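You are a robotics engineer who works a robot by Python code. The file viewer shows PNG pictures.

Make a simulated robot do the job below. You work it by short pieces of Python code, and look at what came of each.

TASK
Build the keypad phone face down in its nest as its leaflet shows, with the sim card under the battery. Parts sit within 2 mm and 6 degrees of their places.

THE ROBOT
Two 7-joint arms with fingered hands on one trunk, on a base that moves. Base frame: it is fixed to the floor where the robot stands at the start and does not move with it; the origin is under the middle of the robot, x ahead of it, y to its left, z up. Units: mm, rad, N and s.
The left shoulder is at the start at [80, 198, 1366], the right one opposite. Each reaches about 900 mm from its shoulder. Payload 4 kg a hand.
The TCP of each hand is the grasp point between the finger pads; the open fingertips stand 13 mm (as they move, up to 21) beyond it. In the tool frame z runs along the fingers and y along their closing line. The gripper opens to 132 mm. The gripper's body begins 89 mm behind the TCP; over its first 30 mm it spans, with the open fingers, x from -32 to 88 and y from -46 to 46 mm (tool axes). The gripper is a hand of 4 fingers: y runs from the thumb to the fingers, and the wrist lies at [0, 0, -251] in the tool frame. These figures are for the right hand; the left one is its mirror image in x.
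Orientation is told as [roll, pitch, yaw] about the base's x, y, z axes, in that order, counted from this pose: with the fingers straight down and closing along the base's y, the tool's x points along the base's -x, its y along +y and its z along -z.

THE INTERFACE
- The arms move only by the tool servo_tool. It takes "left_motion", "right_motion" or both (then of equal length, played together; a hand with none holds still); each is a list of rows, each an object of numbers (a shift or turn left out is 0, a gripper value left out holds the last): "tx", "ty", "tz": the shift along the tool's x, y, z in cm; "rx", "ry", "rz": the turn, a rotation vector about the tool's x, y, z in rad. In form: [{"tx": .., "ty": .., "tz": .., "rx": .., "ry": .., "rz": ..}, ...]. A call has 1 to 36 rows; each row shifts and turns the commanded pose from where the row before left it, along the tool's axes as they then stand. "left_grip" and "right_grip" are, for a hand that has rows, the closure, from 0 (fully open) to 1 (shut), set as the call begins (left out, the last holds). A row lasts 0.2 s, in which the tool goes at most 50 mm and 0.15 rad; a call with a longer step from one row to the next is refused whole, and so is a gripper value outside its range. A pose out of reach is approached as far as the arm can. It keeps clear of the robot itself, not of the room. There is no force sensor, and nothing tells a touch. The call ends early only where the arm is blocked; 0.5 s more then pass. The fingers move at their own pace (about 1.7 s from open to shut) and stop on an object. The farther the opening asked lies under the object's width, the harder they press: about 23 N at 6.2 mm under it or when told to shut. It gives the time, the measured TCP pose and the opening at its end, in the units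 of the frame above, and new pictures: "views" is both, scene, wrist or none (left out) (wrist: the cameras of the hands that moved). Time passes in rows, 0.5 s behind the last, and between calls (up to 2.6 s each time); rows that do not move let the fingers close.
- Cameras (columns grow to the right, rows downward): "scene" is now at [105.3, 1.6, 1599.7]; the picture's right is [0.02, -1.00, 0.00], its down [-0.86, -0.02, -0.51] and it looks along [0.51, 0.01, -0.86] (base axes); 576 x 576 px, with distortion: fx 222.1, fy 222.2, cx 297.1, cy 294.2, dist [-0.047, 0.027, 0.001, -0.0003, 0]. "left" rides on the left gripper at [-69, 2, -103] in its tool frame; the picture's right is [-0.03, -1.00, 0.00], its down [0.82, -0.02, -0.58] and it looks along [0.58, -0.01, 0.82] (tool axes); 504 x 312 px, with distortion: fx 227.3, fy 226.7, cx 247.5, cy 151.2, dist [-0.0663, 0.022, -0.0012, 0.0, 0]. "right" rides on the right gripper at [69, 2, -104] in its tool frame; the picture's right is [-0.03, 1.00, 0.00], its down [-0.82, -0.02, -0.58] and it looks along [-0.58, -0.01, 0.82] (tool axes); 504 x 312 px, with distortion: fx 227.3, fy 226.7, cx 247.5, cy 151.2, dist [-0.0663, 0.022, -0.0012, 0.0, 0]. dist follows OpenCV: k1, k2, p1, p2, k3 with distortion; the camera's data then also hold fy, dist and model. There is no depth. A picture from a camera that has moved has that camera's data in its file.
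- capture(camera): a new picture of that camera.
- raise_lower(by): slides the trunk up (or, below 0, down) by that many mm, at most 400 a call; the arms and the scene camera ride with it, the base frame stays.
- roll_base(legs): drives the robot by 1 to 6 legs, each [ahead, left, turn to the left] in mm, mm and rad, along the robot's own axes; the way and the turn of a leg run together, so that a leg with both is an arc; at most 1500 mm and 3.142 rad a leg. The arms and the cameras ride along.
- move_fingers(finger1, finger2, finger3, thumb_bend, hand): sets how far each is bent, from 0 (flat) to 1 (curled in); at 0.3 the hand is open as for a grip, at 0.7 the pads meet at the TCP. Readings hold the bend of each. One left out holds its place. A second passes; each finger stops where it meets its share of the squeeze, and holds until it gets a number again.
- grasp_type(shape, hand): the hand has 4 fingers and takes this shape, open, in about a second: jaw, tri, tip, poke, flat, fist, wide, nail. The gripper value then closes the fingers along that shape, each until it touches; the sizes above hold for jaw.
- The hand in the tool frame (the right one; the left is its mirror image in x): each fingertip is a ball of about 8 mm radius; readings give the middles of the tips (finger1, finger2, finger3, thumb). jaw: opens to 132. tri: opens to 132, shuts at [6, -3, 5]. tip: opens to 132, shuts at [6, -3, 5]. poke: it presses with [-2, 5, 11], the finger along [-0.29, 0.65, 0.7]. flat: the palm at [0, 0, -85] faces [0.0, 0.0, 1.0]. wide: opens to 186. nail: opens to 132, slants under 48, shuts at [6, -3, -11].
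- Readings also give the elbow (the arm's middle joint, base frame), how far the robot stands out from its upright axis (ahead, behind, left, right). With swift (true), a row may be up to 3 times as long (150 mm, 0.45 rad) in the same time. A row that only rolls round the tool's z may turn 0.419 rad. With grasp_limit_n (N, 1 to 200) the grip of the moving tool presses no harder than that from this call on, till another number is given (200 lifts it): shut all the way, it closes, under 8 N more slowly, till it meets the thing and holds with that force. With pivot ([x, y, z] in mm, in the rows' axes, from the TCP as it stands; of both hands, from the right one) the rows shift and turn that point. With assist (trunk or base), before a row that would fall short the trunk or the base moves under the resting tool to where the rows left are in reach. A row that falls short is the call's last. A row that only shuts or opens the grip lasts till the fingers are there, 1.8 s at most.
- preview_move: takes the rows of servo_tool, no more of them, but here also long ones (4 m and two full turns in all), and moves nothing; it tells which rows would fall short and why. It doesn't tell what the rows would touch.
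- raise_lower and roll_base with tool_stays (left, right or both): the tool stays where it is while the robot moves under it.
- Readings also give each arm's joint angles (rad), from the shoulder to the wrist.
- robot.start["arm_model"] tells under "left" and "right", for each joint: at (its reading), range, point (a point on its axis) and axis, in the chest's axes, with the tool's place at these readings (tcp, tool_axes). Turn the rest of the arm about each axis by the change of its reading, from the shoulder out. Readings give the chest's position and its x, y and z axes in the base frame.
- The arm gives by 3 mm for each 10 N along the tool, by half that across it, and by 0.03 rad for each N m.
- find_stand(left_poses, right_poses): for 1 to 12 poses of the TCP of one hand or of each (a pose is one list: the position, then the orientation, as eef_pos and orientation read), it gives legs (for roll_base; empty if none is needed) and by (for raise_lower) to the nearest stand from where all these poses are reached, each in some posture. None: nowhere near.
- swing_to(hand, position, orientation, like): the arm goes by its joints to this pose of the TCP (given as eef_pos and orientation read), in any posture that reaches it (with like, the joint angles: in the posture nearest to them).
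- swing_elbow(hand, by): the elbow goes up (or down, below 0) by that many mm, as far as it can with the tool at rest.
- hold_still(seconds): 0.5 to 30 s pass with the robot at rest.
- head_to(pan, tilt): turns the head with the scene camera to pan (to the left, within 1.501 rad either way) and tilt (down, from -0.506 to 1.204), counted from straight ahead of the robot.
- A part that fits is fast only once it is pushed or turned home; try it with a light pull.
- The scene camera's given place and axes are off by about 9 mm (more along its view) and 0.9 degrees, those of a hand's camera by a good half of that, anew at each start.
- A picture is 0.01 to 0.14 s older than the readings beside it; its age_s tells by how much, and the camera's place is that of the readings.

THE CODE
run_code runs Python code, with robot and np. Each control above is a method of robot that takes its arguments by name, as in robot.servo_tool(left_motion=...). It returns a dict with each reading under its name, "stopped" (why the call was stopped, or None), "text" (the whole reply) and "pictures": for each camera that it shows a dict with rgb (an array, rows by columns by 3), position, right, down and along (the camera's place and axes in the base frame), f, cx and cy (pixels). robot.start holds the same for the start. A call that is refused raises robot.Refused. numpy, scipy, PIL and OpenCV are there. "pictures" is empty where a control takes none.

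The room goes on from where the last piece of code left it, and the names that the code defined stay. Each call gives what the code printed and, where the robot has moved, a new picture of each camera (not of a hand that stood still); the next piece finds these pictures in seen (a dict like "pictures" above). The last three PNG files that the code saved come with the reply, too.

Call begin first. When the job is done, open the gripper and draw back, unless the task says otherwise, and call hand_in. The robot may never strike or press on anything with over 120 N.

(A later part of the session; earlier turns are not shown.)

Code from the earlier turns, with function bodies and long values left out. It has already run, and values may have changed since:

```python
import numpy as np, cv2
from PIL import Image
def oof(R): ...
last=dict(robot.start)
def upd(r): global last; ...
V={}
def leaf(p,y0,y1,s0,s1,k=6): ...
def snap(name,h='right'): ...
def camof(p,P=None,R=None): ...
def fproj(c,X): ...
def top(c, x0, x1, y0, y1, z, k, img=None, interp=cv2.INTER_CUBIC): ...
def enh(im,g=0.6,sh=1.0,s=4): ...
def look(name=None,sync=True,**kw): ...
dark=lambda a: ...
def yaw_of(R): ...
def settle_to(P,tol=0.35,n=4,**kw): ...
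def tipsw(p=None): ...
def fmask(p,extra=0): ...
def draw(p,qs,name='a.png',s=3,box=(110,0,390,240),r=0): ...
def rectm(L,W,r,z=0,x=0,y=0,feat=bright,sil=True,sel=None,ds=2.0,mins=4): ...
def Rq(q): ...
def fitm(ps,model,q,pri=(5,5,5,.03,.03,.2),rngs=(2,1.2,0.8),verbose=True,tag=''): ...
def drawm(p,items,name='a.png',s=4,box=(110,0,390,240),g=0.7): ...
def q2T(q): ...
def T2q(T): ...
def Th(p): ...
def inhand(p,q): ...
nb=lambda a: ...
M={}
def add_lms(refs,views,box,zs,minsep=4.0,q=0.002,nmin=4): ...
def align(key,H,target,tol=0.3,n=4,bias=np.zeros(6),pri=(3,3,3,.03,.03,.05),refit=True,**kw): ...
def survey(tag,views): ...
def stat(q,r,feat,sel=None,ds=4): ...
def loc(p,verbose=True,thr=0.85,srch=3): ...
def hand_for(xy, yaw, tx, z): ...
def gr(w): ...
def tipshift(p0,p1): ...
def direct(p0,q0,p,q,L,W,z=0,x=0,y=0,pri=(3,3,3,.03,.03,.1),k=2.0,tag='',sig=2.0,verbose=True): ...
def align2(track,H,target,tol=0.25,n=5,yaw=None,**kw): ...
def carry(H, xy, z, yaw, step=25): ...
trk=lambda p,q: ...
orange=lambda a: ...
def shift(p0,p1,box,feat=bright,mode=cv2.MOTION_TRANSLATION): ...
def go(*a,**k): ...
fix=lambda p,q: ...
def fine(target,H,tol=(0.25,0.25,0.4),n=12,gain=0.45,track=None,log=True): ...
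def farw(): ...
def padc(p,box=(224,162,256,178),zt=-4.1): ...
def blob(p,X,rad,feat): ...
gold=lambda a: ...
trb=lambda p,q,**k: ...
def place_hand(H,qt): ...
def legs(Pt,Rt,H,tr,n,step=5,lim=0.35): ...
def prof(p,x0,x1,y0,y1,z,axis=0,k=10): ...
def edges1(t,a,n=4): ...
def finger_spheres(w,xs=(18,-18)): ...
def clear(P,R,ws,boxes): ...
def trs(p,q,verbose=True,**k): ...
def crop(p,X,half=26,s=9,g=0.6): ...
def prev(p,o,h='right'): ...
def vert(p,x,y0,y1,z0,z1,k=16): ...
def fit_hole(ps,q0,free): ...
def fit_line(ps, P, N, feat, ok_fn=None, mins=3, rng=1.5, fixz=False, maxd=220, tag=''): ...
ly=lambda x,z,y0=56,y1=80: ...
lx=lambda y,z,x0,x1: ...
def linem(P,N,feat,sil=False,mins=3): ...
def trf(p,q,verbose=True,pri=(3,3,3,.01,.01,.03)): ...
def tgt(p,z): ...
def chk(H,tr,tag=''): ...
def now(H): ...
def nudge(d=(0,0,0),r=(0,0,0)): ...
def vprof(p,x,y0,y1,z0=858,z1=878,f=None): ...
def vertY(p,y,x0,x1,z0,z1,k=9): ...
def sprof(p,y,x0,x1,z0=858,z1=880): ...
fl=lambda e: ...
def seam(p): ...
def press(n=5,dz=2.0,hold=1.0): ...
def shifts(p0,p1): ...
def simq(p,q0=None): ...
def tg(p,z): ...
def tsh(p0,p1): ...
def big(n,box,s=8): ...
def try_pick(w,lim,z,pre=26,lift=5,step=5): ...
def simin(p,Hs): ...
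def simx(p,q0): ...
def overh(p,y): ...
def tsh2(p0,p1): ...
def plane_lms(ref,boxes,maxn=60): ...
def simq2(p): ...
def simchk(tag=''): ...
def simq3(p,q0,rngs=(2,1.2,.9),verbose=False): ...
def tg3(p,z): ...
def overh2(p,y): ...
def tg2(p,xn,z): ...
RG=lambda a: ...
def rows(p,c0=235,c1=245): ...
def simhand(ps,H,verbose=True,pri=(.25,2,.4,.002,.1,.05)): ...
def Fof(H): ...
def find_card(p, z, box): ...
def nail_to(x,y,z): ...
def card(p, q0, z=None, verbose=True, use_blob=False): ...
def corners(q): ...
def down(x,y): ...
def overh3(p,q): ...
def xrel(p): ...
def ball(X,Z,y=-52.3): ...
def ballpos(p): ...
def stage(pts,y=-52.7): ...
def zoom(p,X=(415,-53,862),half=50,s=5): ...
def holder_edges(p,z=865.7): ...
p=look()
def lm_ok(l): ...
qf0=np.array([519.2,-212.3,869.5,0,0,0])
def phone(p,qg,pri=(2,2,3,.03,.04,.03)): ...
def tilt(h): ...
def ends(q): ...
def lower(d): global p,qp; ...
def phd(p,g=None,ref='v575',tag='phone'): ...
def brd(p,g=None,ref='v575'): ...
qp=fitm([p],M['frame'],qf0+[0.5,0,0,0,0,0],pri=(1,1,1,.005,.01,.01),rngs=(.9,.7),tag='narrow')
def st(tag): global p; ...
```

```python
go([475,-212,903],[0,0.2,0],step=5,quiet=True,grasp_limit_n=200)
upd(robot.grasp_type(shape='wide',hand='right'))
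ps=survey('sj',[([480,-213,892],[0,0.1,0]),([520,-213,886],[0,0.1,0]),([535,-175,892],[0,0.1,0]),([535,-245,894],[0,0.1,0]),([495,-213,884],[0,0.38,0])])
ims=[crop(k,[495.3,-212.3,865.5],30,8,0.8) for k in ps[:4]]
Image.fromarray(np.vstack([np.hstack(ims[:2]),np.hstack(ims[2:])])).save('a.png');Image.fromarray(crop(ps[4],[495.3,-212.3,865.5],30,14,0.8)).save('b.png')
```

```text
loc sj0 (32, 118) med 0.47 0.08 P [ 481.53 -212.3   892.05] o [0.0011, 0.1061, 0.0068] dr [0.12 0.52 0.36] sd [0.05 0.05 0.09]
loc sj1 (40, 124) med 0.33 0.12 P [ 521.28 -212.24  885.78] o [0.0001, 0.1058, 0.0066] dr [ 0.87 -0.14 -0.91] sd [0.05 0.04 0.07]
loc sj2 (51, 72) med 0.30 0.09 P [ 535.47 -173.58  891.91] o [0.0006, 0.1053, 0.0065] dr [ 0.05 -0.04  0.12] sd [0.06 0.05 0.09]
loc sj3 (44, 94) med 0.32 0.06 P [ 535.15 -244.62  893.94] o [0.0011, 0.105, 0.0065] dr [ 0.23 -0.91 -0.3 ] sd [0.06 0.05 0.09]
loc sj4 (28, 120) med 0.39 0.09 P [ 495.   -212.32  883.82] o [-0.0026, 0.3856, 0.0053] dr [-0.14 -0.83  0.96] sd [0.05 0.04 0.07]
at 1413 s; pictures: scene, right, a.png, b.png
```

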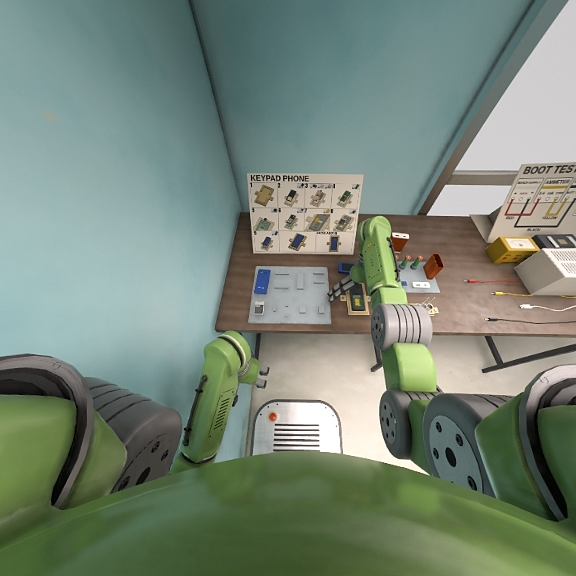

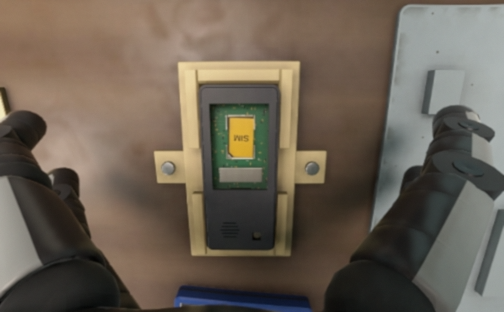

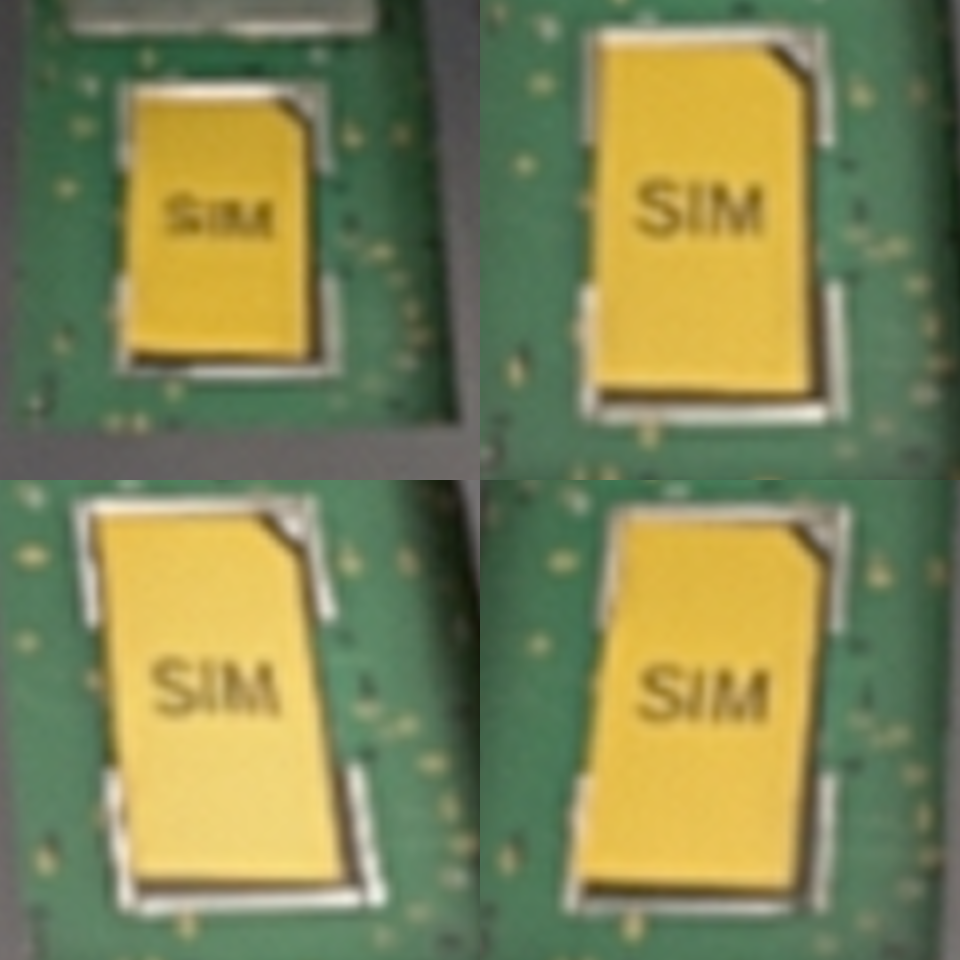

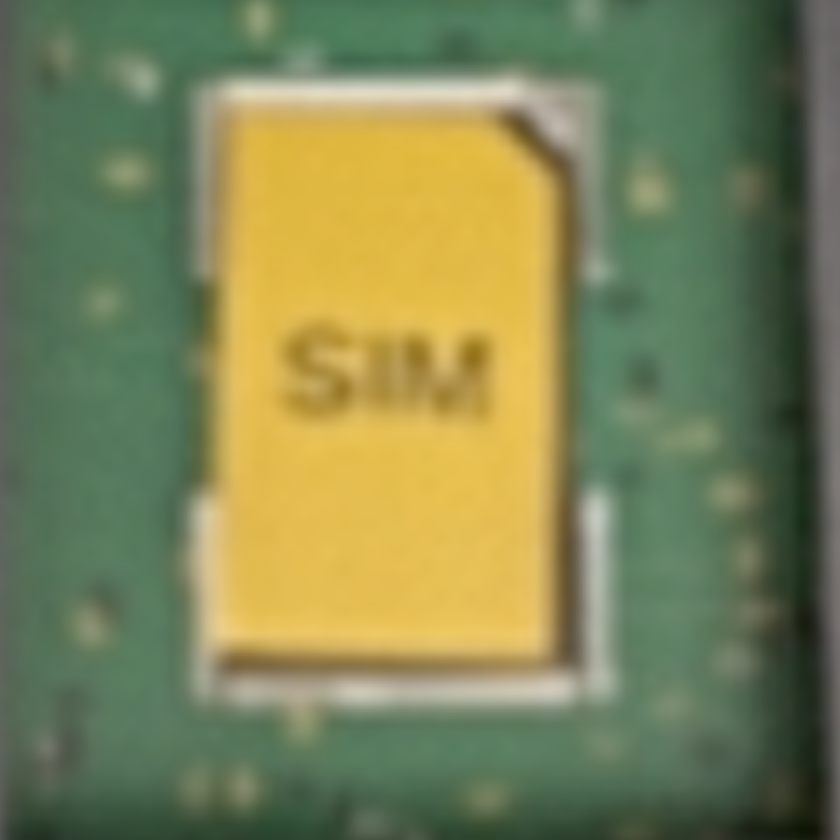

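```python
def cardfit(ps,q0):
    m=[linem(ly(-12.5,0,-6,6.1),(-1,0,0),RG),linem(lx(-7.5,0,-11,8.6),(0,-1,0),RG),linem(lx(7.5,0,-4,4.1),(0,1,0),RG)]
    for mm in m:
        P=mm['P'];mm['P']=np.linspace(P[0],P[-1],3*len(P));mm['N']=np.tile(mm['N'][0],(len(mm['P']),1))
    return fitm(ps,m,q0,pri=(2,2,2,.1,.1,.1),rngs=(.9,.7,.6),tag='card')
qc=cardfit(ps,[495.8,-211.7,865.8,0,0,-0.02])
def ed(p,z=865.6):
    out=[]
    for y in(-206,-209,-212,-215,-217.5):
        t,g=prof(p,482.4,486,y-1,y+1,z);a=RG(g);d=np.gradient(a,t);i=d.argmax();out.append(round(t[i],2))
    return out
for k in ps: print(k['name'],np.round(camof(k)['position']),ed(k))
```

```text
card [ 496.63 -211.34  865.75    3.73    1.98   -1.35] sd [0.02 0.01 0.07 0.44 0.51 0.12] n 330 med 0.08
sj0 [ 425. -207. 1004.] [np.float64(484.8), np.float64(484.6), np.float64(484.5), np.float64(484.4), np.float64(482.4)]
sj1 [ 464. -207.  997.] [np.float64(484.5), np.float64(484.5), np.float64(484.4), np.float64(484.3), np.float64(484.3)]
sj2 [ 479. -168. 1003.] [np.float64(484.4), np.float64(484.3), np.float64(484.2), np.float64(484.1), np.float64(482.4)]
sj3 [ 478. -239. 1005.] [np.float64(484.1), np.float64(484.1), np.float64(484.0), np.float64(484.0), np.float64(484.0)]
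sj4 [ 471. -206. 1007.] [np.float64(484.2), np.float64(484.2), np.float64(484.1), np.float64(484.0), np.float64(484.1)]
at 1413 s; pictures: none, as the robot has not moved
```

```python
go([470,-213,925],[0,0,0],quiet=True)
upd(robot.grasp_type(shape='jaw',hand='right'))
ims=[]
for b in(0.3,0.42,0.55):
    upd(robot.move_fingers(finger1=0.0 if b<0.5 else 1.0,finger2=b,finger3=1.0,thumb_bend=1.0,hand='right'));upd(robot.hold_still(seconds=1.0));p=snap('fb%d'%(b*100));print(b,last['right_fingertips'],last['right_bend']);ims.append(cv2.resize(enh(p['rgb'],0.7,0.3,1.5),None,fx=1.6,fy=1.6)[::-1,::-1])
Image.fromarray(np.vstack(ims)).save('a.png')
```

```text
0.3 [[18.3, 103.6, -13.2], [-19.0, 73.8, 5.1], [-17.6, 10.8, -7.5], [18.0, 30.0, -36.7]] [0.0, 0.3, 0.81, 1.0]
0.42 [[18.3, 103.6, -13.2], [-18.3, 54.6, 4.6], [-18.0, 21.7, -43.7], [17.5, 24.6, -47.1]] [0.0, 0.42, 1.0, 1.0]
0.55 [[17.8, 21.7, 9.2], [-17.2, 33.3, 4.9], [-18.2, 21.0, -44.8], [17.6, 27.3, -40.0]] [0.61, 0.55, 1.0, 1.0]
at 1423 s; pictures: scene, right, a.png
```

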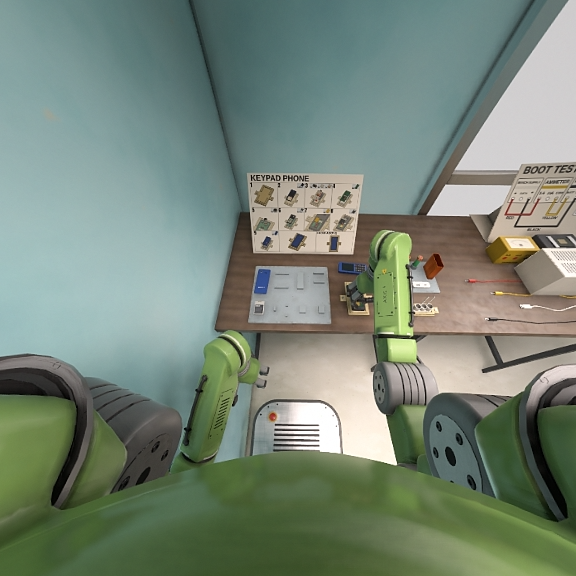

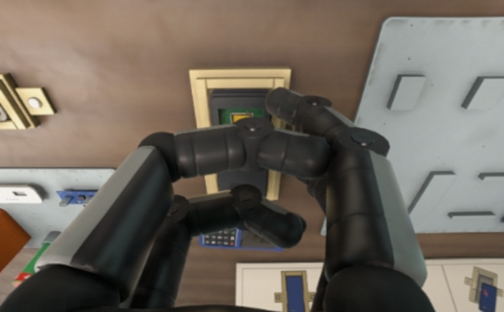

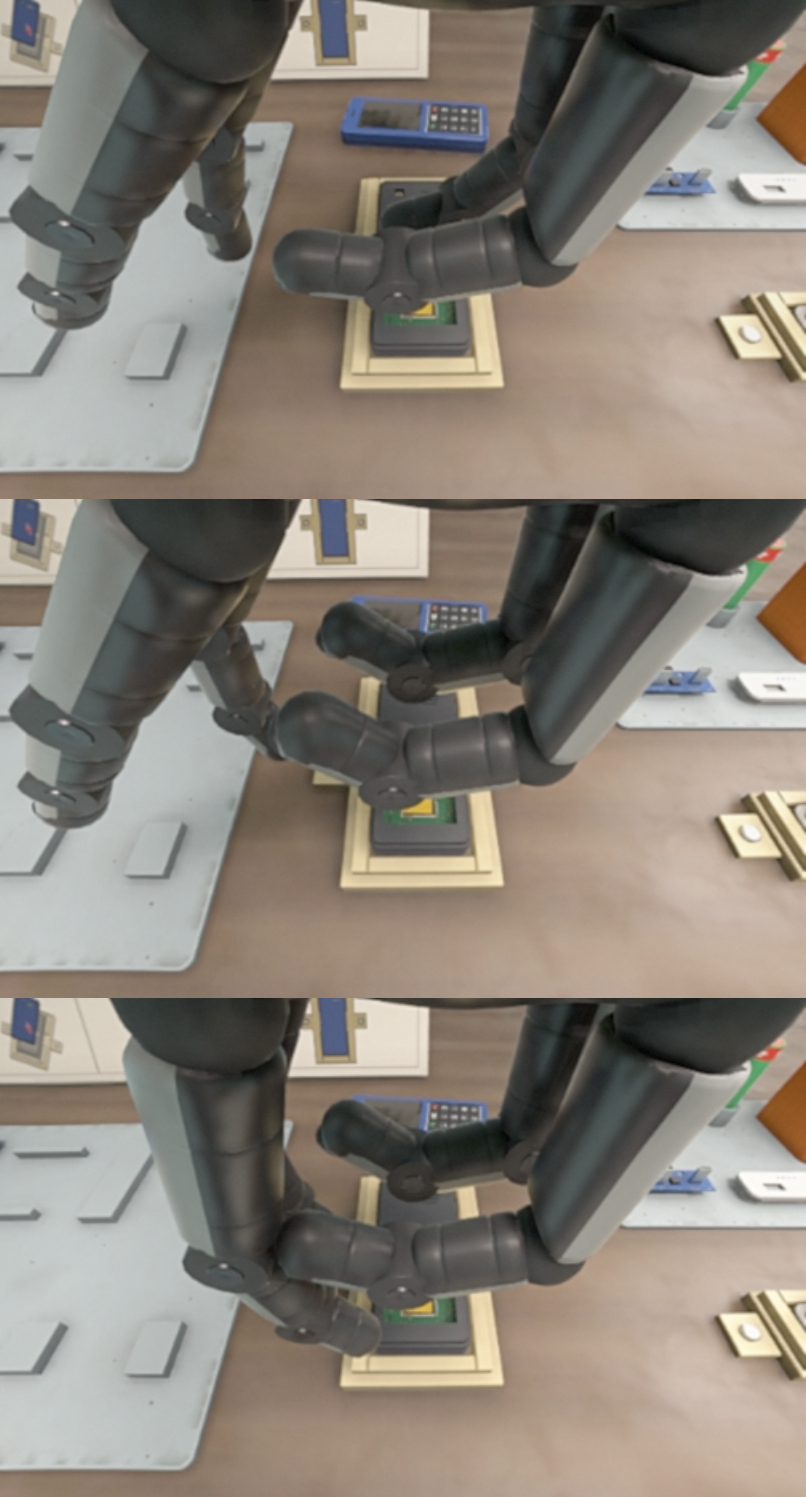

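```python
upd(robot.grasp_type(shape='wide',hand='right'));upd(robot.hold_still(seconds=1.0));print(last['right_fingertips'],last['right_bend'])
ims=[]
for b in(0.3,0.22,0.4):
    upd(robot.move_fingers(finger1=b,hand='right'));upd(robot.hold_still(seconds=1.0));p=snap('fb%d'%(b*100));print(b,last['right_fingertips'],last['right_bend'])
    c=camof(p,np.zeros(3),np.eye(3));t=np.array(last['right_fingertips'][0]);im=cv2.resize(enh(p['rgb'],0.6,0.5,1.5),None,fx=4,fy=4,interpolation=cv2.INTER_CUBIC)
    for ang,col in((60,(255,0,0)),(75,(0,255,0)),(90,(255,255,0)),(105,(0,255,255))):
        for L in np.arange(0,31,5):
            X=t+[9 if L else 0,L*np.cos(np.radians(ang)),-L*np.sin(np.radians(ang))];u=fproj(c,X);cv2.circle(im,(int((u[0]+.5)*4),int((u[1]+.5)*4)),2,col,-1)
    ims.append(im[60*4:200*4,330*4:460*4][::-1,::-1])
Image.fromarray(np.hstack(ims)).save('a.png')
```

```text
[[18.5, 101.5, -12.3], [-18.0, 100.7, -11.5], [-17.8, -102.1, -12.4], [18.3, -101.0, -14.0]] [0.02, 0.03, 0.02, 0.0]
0.3 [[17.9, 74.7, 4.8], [-18.0, 100.7, -11.5], [-17.8, -102.1, -12.4], [18.3, -101.0, -14.0]] [0.3, 0.03, 0.02, 0.0]
0.22 [[18.4, 81.9, 0.5], [-18.0, 100.7, -11.5], [-17.8, -102.1, -12.4], [18.3, -101.0, -14.0]] [0.22, 0.03, 0.02, 0.0]
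0.4 [[18.6, 57.7, 4.9], [-18.0, 100.7, -11.5], [-17.8, -102.1, -12.4], [18.3, -101.0, -14.0]] [0.4, 0.03, 0.02, 0.0]
at 1431 s; pictures: scene, right, a.png
```

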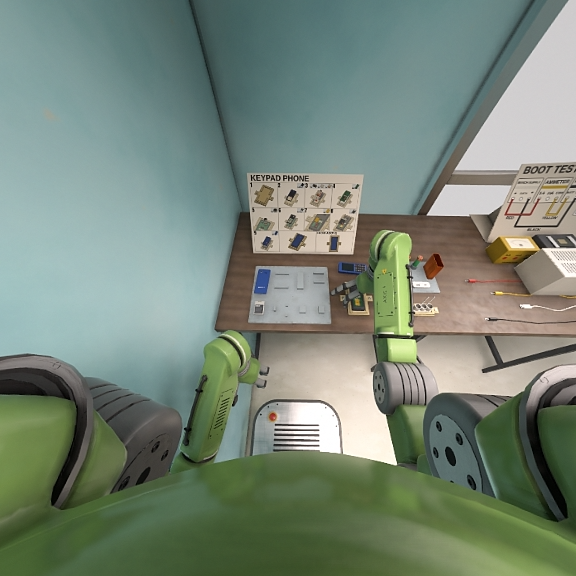

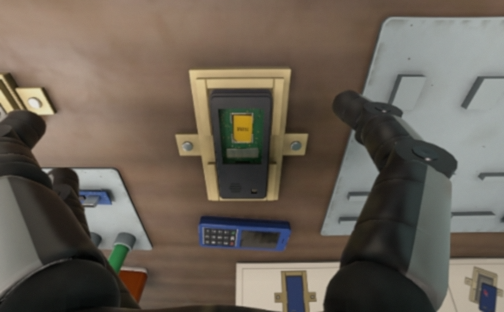

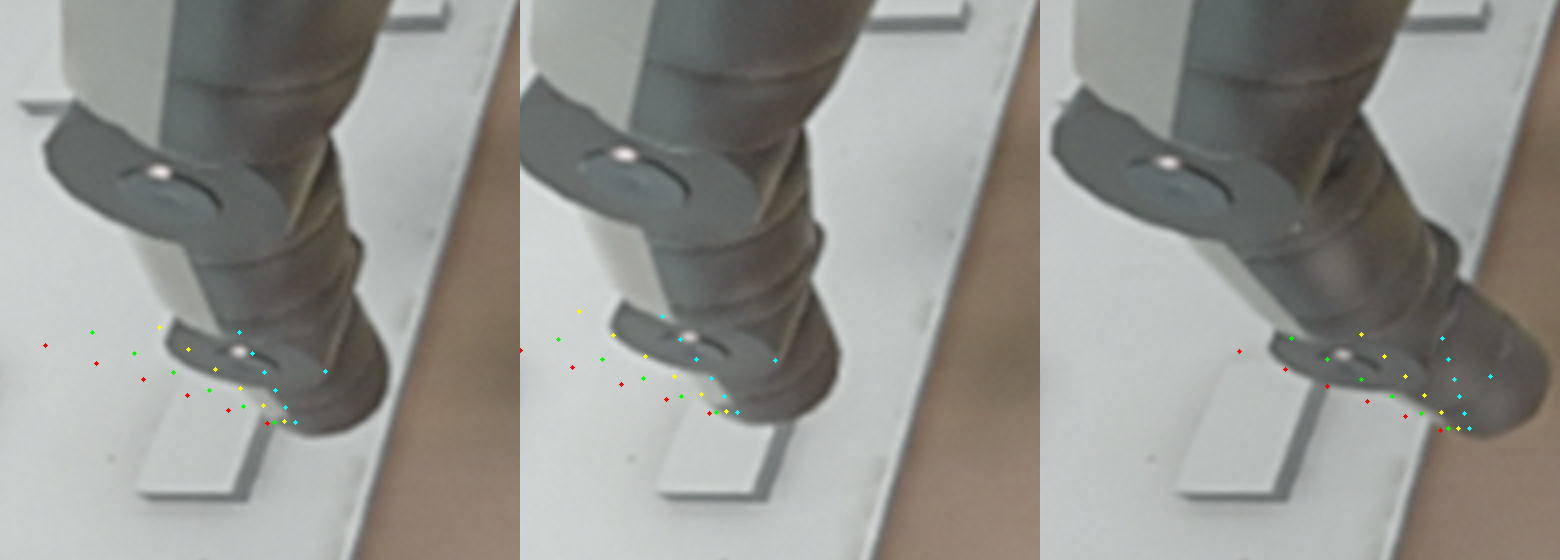

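```python
upd(robot.grasp_type(shape='wide',hand='right'))
go([508,-136,915],[0,0,0],quiet=True)
upd(robot.move_fingers(thumb_bend=0.3,hand='right'));upd(robot.hold_still(seconds=1.0));print(last['right_fingertips'],last['right_shape'])
TB=np.array([18.0,-74.3,5.0]);HB=np.eye(4);HB[:3,3]=TB;HB[:3,:3]=np.diag([-1,1,-1.])
go([508,-136,890],step=8,quiet=True)
p,q,_=fine([490.3,-210.2,866+8+4],HB,tol=(.8,.6,.7),n=4)
print(last['right_fingertips'],np.round(oof(p['est'][1]),4))
Image.fromarray(crop(p,[493,-212,868],45,10,0.7)).save('a.png')
```

```text
[[17.9, 99.9, -10.4], [-18.0, 100.7, -11.5], [-18.3, -103.6, -13.1], [18.1, -75.1, 5.1]] fingers
0 err [-0.39 -0.51 -6.53]  161.1
1 err [-0.59 -1.03 -1.4 ] cmd [ 0.   -0.23 -5.55] got [ 0.2   0.53 -5.13] 161.1
2 err [-0.64 -0.18  0.23] cmd [-0.27 -0.46 -1.19] got [ 0.05 -0.85 -1.63] 161.1
part [ 490.94 -210.02  877.77] [0.05 0.35 0.29] hand [ 508.59 -135.64  882.72] nlm (30, 46)
[[17.9, 99.9, -10.4], [-18.0, 100.7, -11.5], [-18.3, -103.6, -13.1], [18.1, -75.1, 5.1]] [0.   0.01 0.01]
at 1439 s; pictures: scene, right, a.png
```

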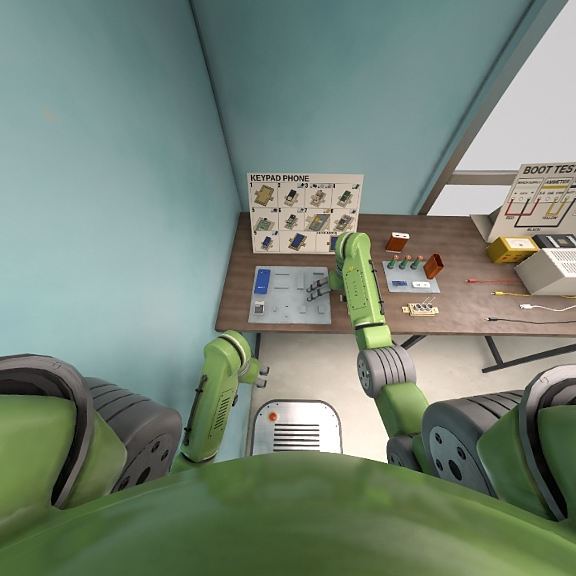

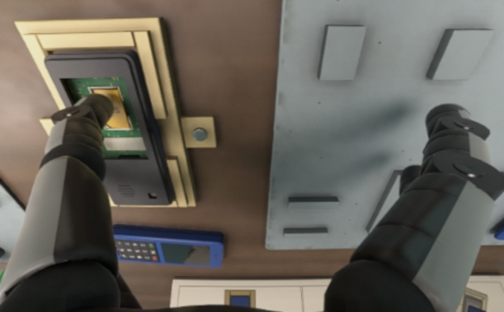

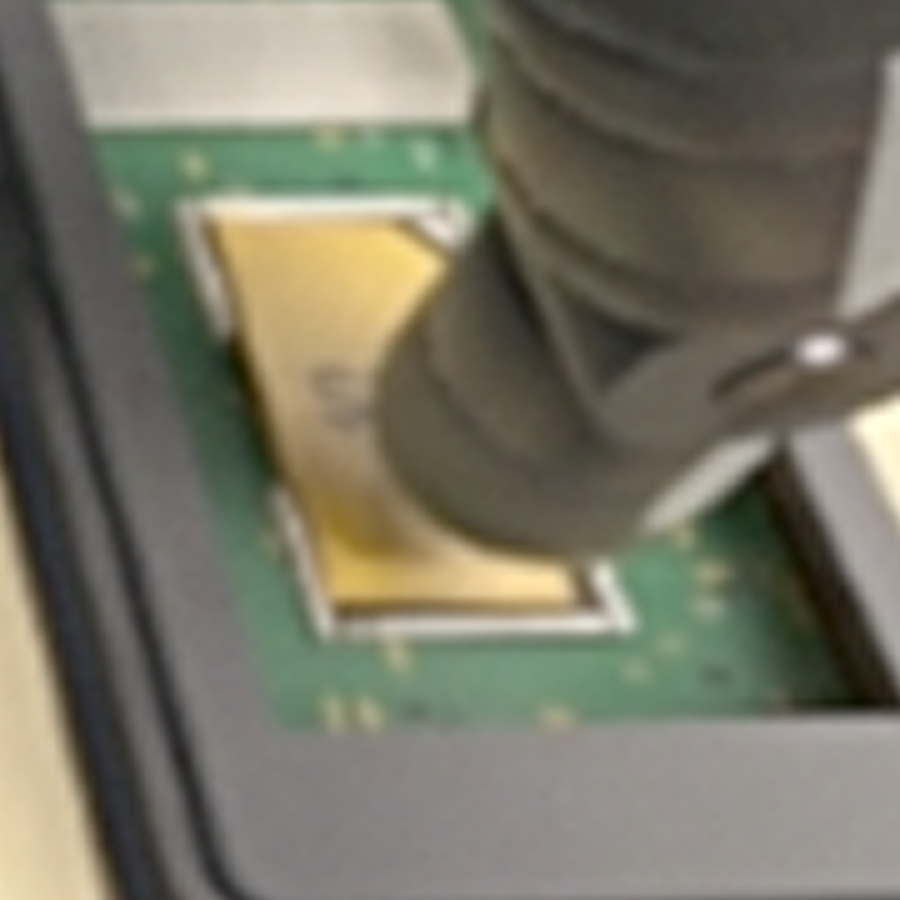

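```python
def tv(p): return cv2.resize(enh(top(camof(p),478,514,-226,-198,865.7,8),0.8,0.3,8),None,fx=1.5,fy=1.5)
def cs(p):
    t,g=prof(p,482.4,486,-209,-206,865.6);a=np.gradient(RG(g),t);x=t[a.argmax()]
    c=camof(p);ys=np.arange(-222,-200,0.05);o=[]
    for x0,x1 in((484.8,486.3),(494,497.5)):
        X,Y=np.meshgrid(np.linspace(x0,x1,5),ys,indexing='ij');uv=fproj(c,np.stack([X,Y,np.full_like(X,865.6)],-1)).astype(np.float32)
        g=cv2.remap(RG(p['rgb'].astype(np.float32)),uv[...,0],uv[...,1],cv2.INTER_CUBIC).mean(0);o.append(fl(edges1(ys,g,4)))
    return round(x,2),o
ims=[tv(p)];print(cs(p))
go(d=[-1.2,0.3,-2.6],step=1,quiet=True);p,q=now(HB);print(q[:3],np.degrees(q[3]),cs(p))
for i in range(6):
    if q[2]<873.9: break
    go(d=[0,0,-min(0.6,q[2]-873.5)],step=1,quiet=True);p,q=now(HB);print(q[:3],np.degrees(q[3]),cs(p))
ims.append(tv(p))
for i in range(2):
    go(d=[0,-1,0],step=0.5,quiet=True);p,q=now(HB);print('drag',q[:3],np.degrees(q[3]),cs(p))
ims.append(tv(p));Image.fromarray(np.hstack(ims)).save('a.png')
```

```text
(np.float64(484.7), [[(-221.1, 36), (-219.8, -44), (-218.3, 41), (-202.6, -32)], [(-210.2, 15), (-207.2, 5), (-203.9, -33), (-202.1, 5)]])
[ 489.13 -209.8   875.81] 0.030027442439802193 (np.float64(482.6), [[(-221.8, -8), (-205.9, 6), (-203.5, 19), (-202.6, -25)], [(-221.6, -11), (-209.2, 10), (-203.9, -32), (-203.8, -32)]])
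[ 489.19 -209.68  875.11] 0.015568616992699097 (np.float64(482.4), [[(-221.8, -10), (-220.5, -6), (-203.5, 22), (-202.5, -24)], [(-221.1, -9), (-209.1, 10), (-208.9, 10), (-203.7, -31)]])
[ 489.25 -209.69  874.28] 0.0714729216017318 (np.float64(482.7), [[(-221.4, -10), (-220.6, -12), (-203.6, 29), (-202.6, -30)], [(-220.4, -9), (-209.3, 8), (-209.1, 8), (-203.8, -30)]])
[ 489.31 -210.02  873.33] 0.027007020389573883 (np.float64(482.4), [[(-221.0, -15), (-203.4, 28), (-203.3, 28), (-202.4, -33)], [(-221.4, 8), (-220.1, -13), (-212.4, -8), (-203.8, -30)]])
drag [ 489.28 -210.95  873.48] 0.02828244981233548 (np.float64(484.3), [[(-221.8, -13), (-205.6, 6), (-203.3, 15), (-202.3, -18)], [(-221.0, -13), (-210.2, 7), (-209.9, 7), (-203.6, -29)]])
drag [ 489.31 -211.78  873.91] 0.054254938077829176 (np.float64(482.7), [[(-206.8, 11), (-204.7, -12), (-203.6, 33), (-202.5, -37)], [(-221.8, -10), (-214.6, -8), (-210.8, 9), (-204.0, -20)]])
at 1447 s; pictures: scene, right, a.png
```

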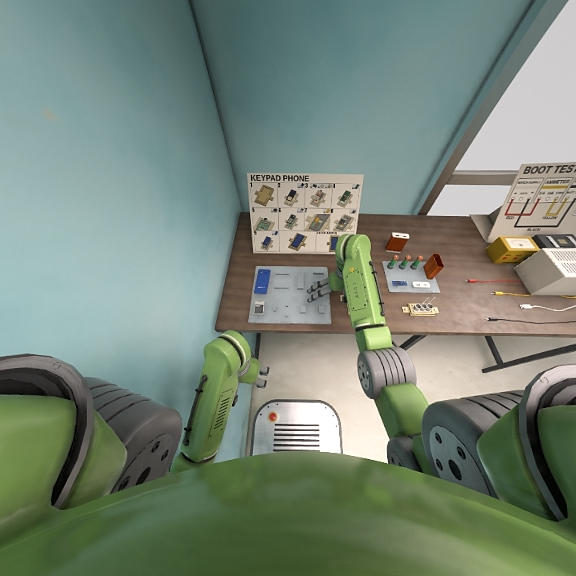

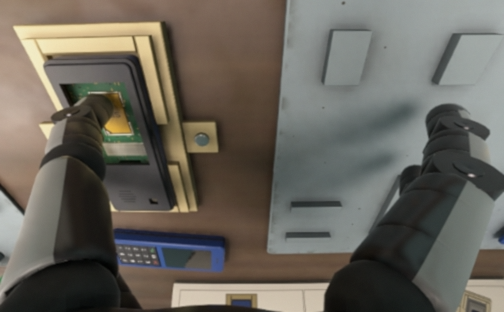

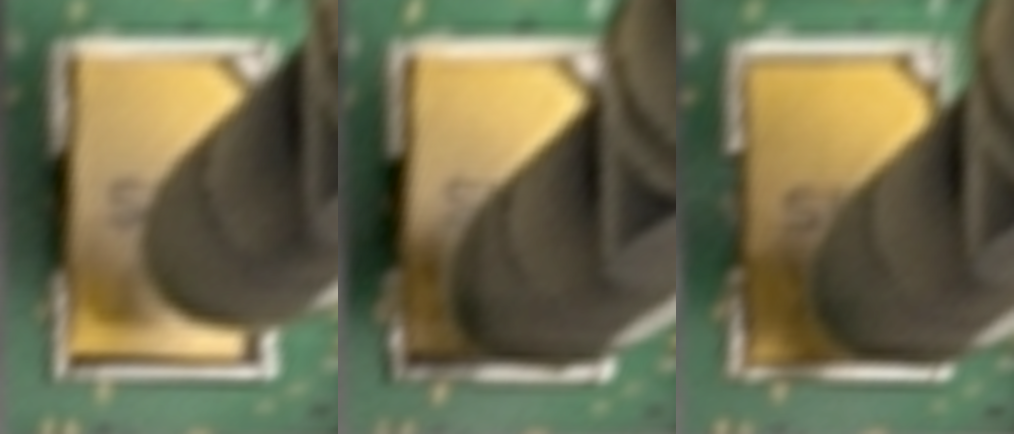

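```python
go(d=[0,0,5],step=1.5,quiet=True);p=look();a=tv(p)
go(d=[0,0,22],step=6,quiet=True)
upd(robot.grasp_type(shape='wide',hand='right'))
go([490,-200,905],[0,0.1,0],quiet=True)
ps=survey('sk',[([480,-213,892],[0,0.1,0]),([520,-213,886],[0,0.1,0]),([535,-175,892],[0,0.1,0]),([535,-245,894],[0,0.1,0]),([495,-213,884],[0,0.38,0])])
ims=[crop(k,[495.8,-212.3,865.5],30,8,0.8) for k in ps[:4]]
Image.fromarray(np.vstack([np.hstack(ims[:2]),np.hstack(ims[2:])])).save('a.png');Image.fromarray(crop(ps[4],[495.8,-212.3,865.5],30,14,0.8)).save('b.png')
qc=cardfit(ps,[496.2,-212,865.4,0,0,0])
```

```text
loc v609 (31, 48) med 0.37 0.12 P [ 506.88 -137.41  883.04] o [0.0012, 0.0057, 0.0051] dr [-0.1  -0.11 -0.27] sd [0.06 0.07 0.11]
loc sk0 (34, 118) med 0.42 0.07 P [ 480.61 -213.31  892.76] o [0.0023, 0.1012, 0.0003] dr [ 0.48 -0.13 -0.47] sd [0.05 0.05 0.09]
loc sk1 (41, 124) med 0.41 0.12 P [ 521.5  -213.09  885.56] o [0.0028, 0.1006, 0.0001] dr [-0.04 -0.3  -0.47] sd [0.04 0.04 0.07]
loc sk2 (51, 76) med 0.28 0.05 P [ 535.38 -175.56  892.72] o [0.0025, 0.0999, -0.0001] dr [-0.21 -0.99  0.49] sd [0.06 0.05 0.09]
loc sk3 (45, 94) med 0.28 0.06 P [ 535.12 -245.24  894.28] o [-0.0023, 0.0996, -0.0003] dr [-0.4  -0.11  0.18] sd [0.06 0.05 0.09]
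loc sk4 (30, 120) med 0.35 0.07 P [ 495.   -213.7   885.11] o [-0.0002, 0.3778, 0.0005] dr [-0.97 -0.19  0.45] sd [0.05 0.04 0.07]
card [ 496.57 -211.93  865.05    0.13    2.55   -0.49] sd [0.02 0.01 0.07 0.49 0.5  0.13] n 330 med 0.06
at 1461 s; pictures: scene, right, a.png, b.png
```

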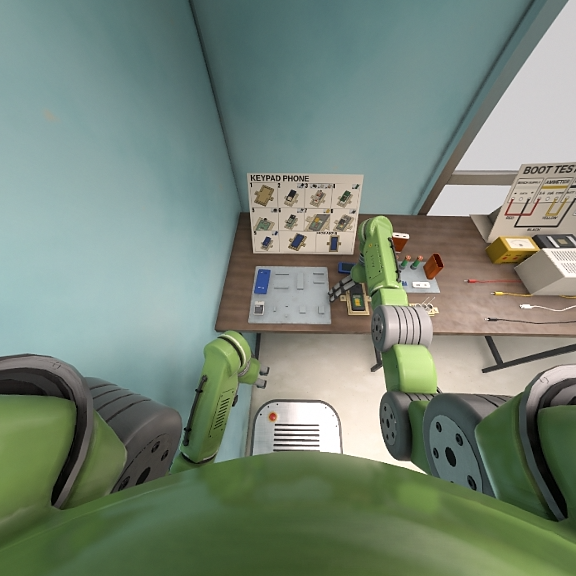

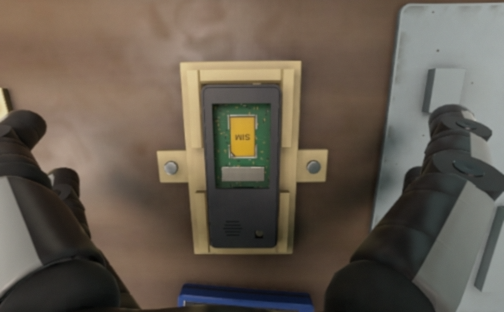

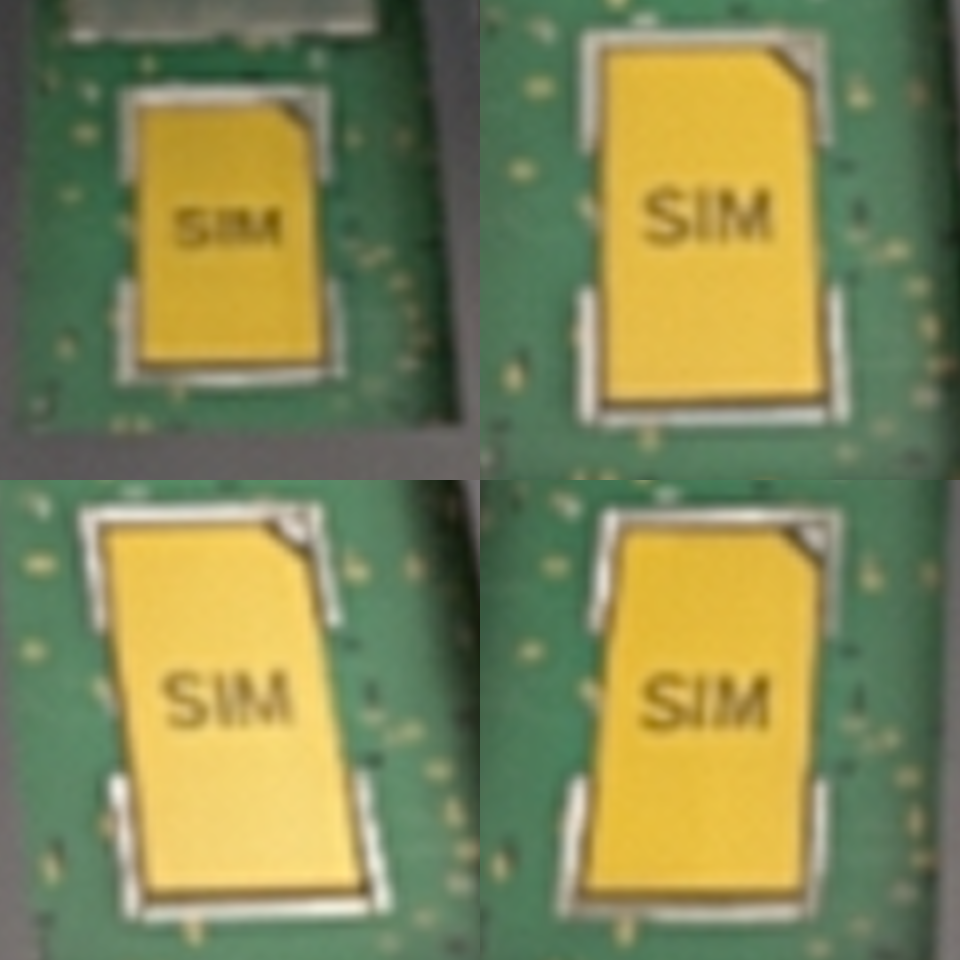

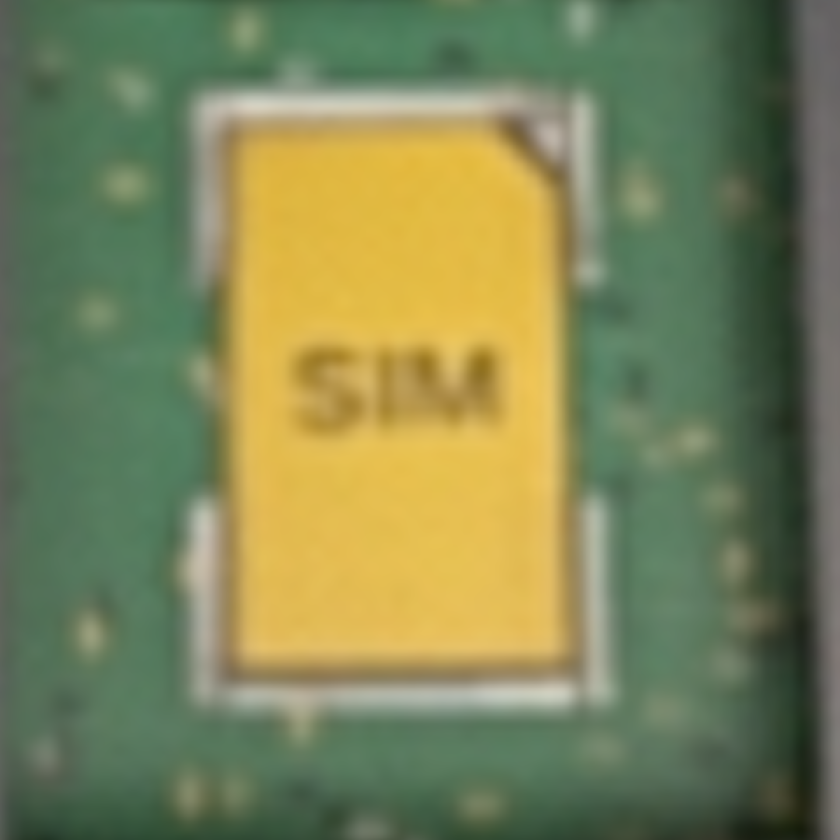

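```python
a=leaf(V['l7'],-15,-125,92,192,6);b=leaf(V['l8'],-120,-230,92,192,6);c_=leaf(V['l9'],195,-85,0,100,4.7)
Image.fromarray(np.hstack([a,b])).save('a.png');Image.fromarray(c_).save('b.png')
```

```text
at 1461 s; pictures: a.png, b.png
```

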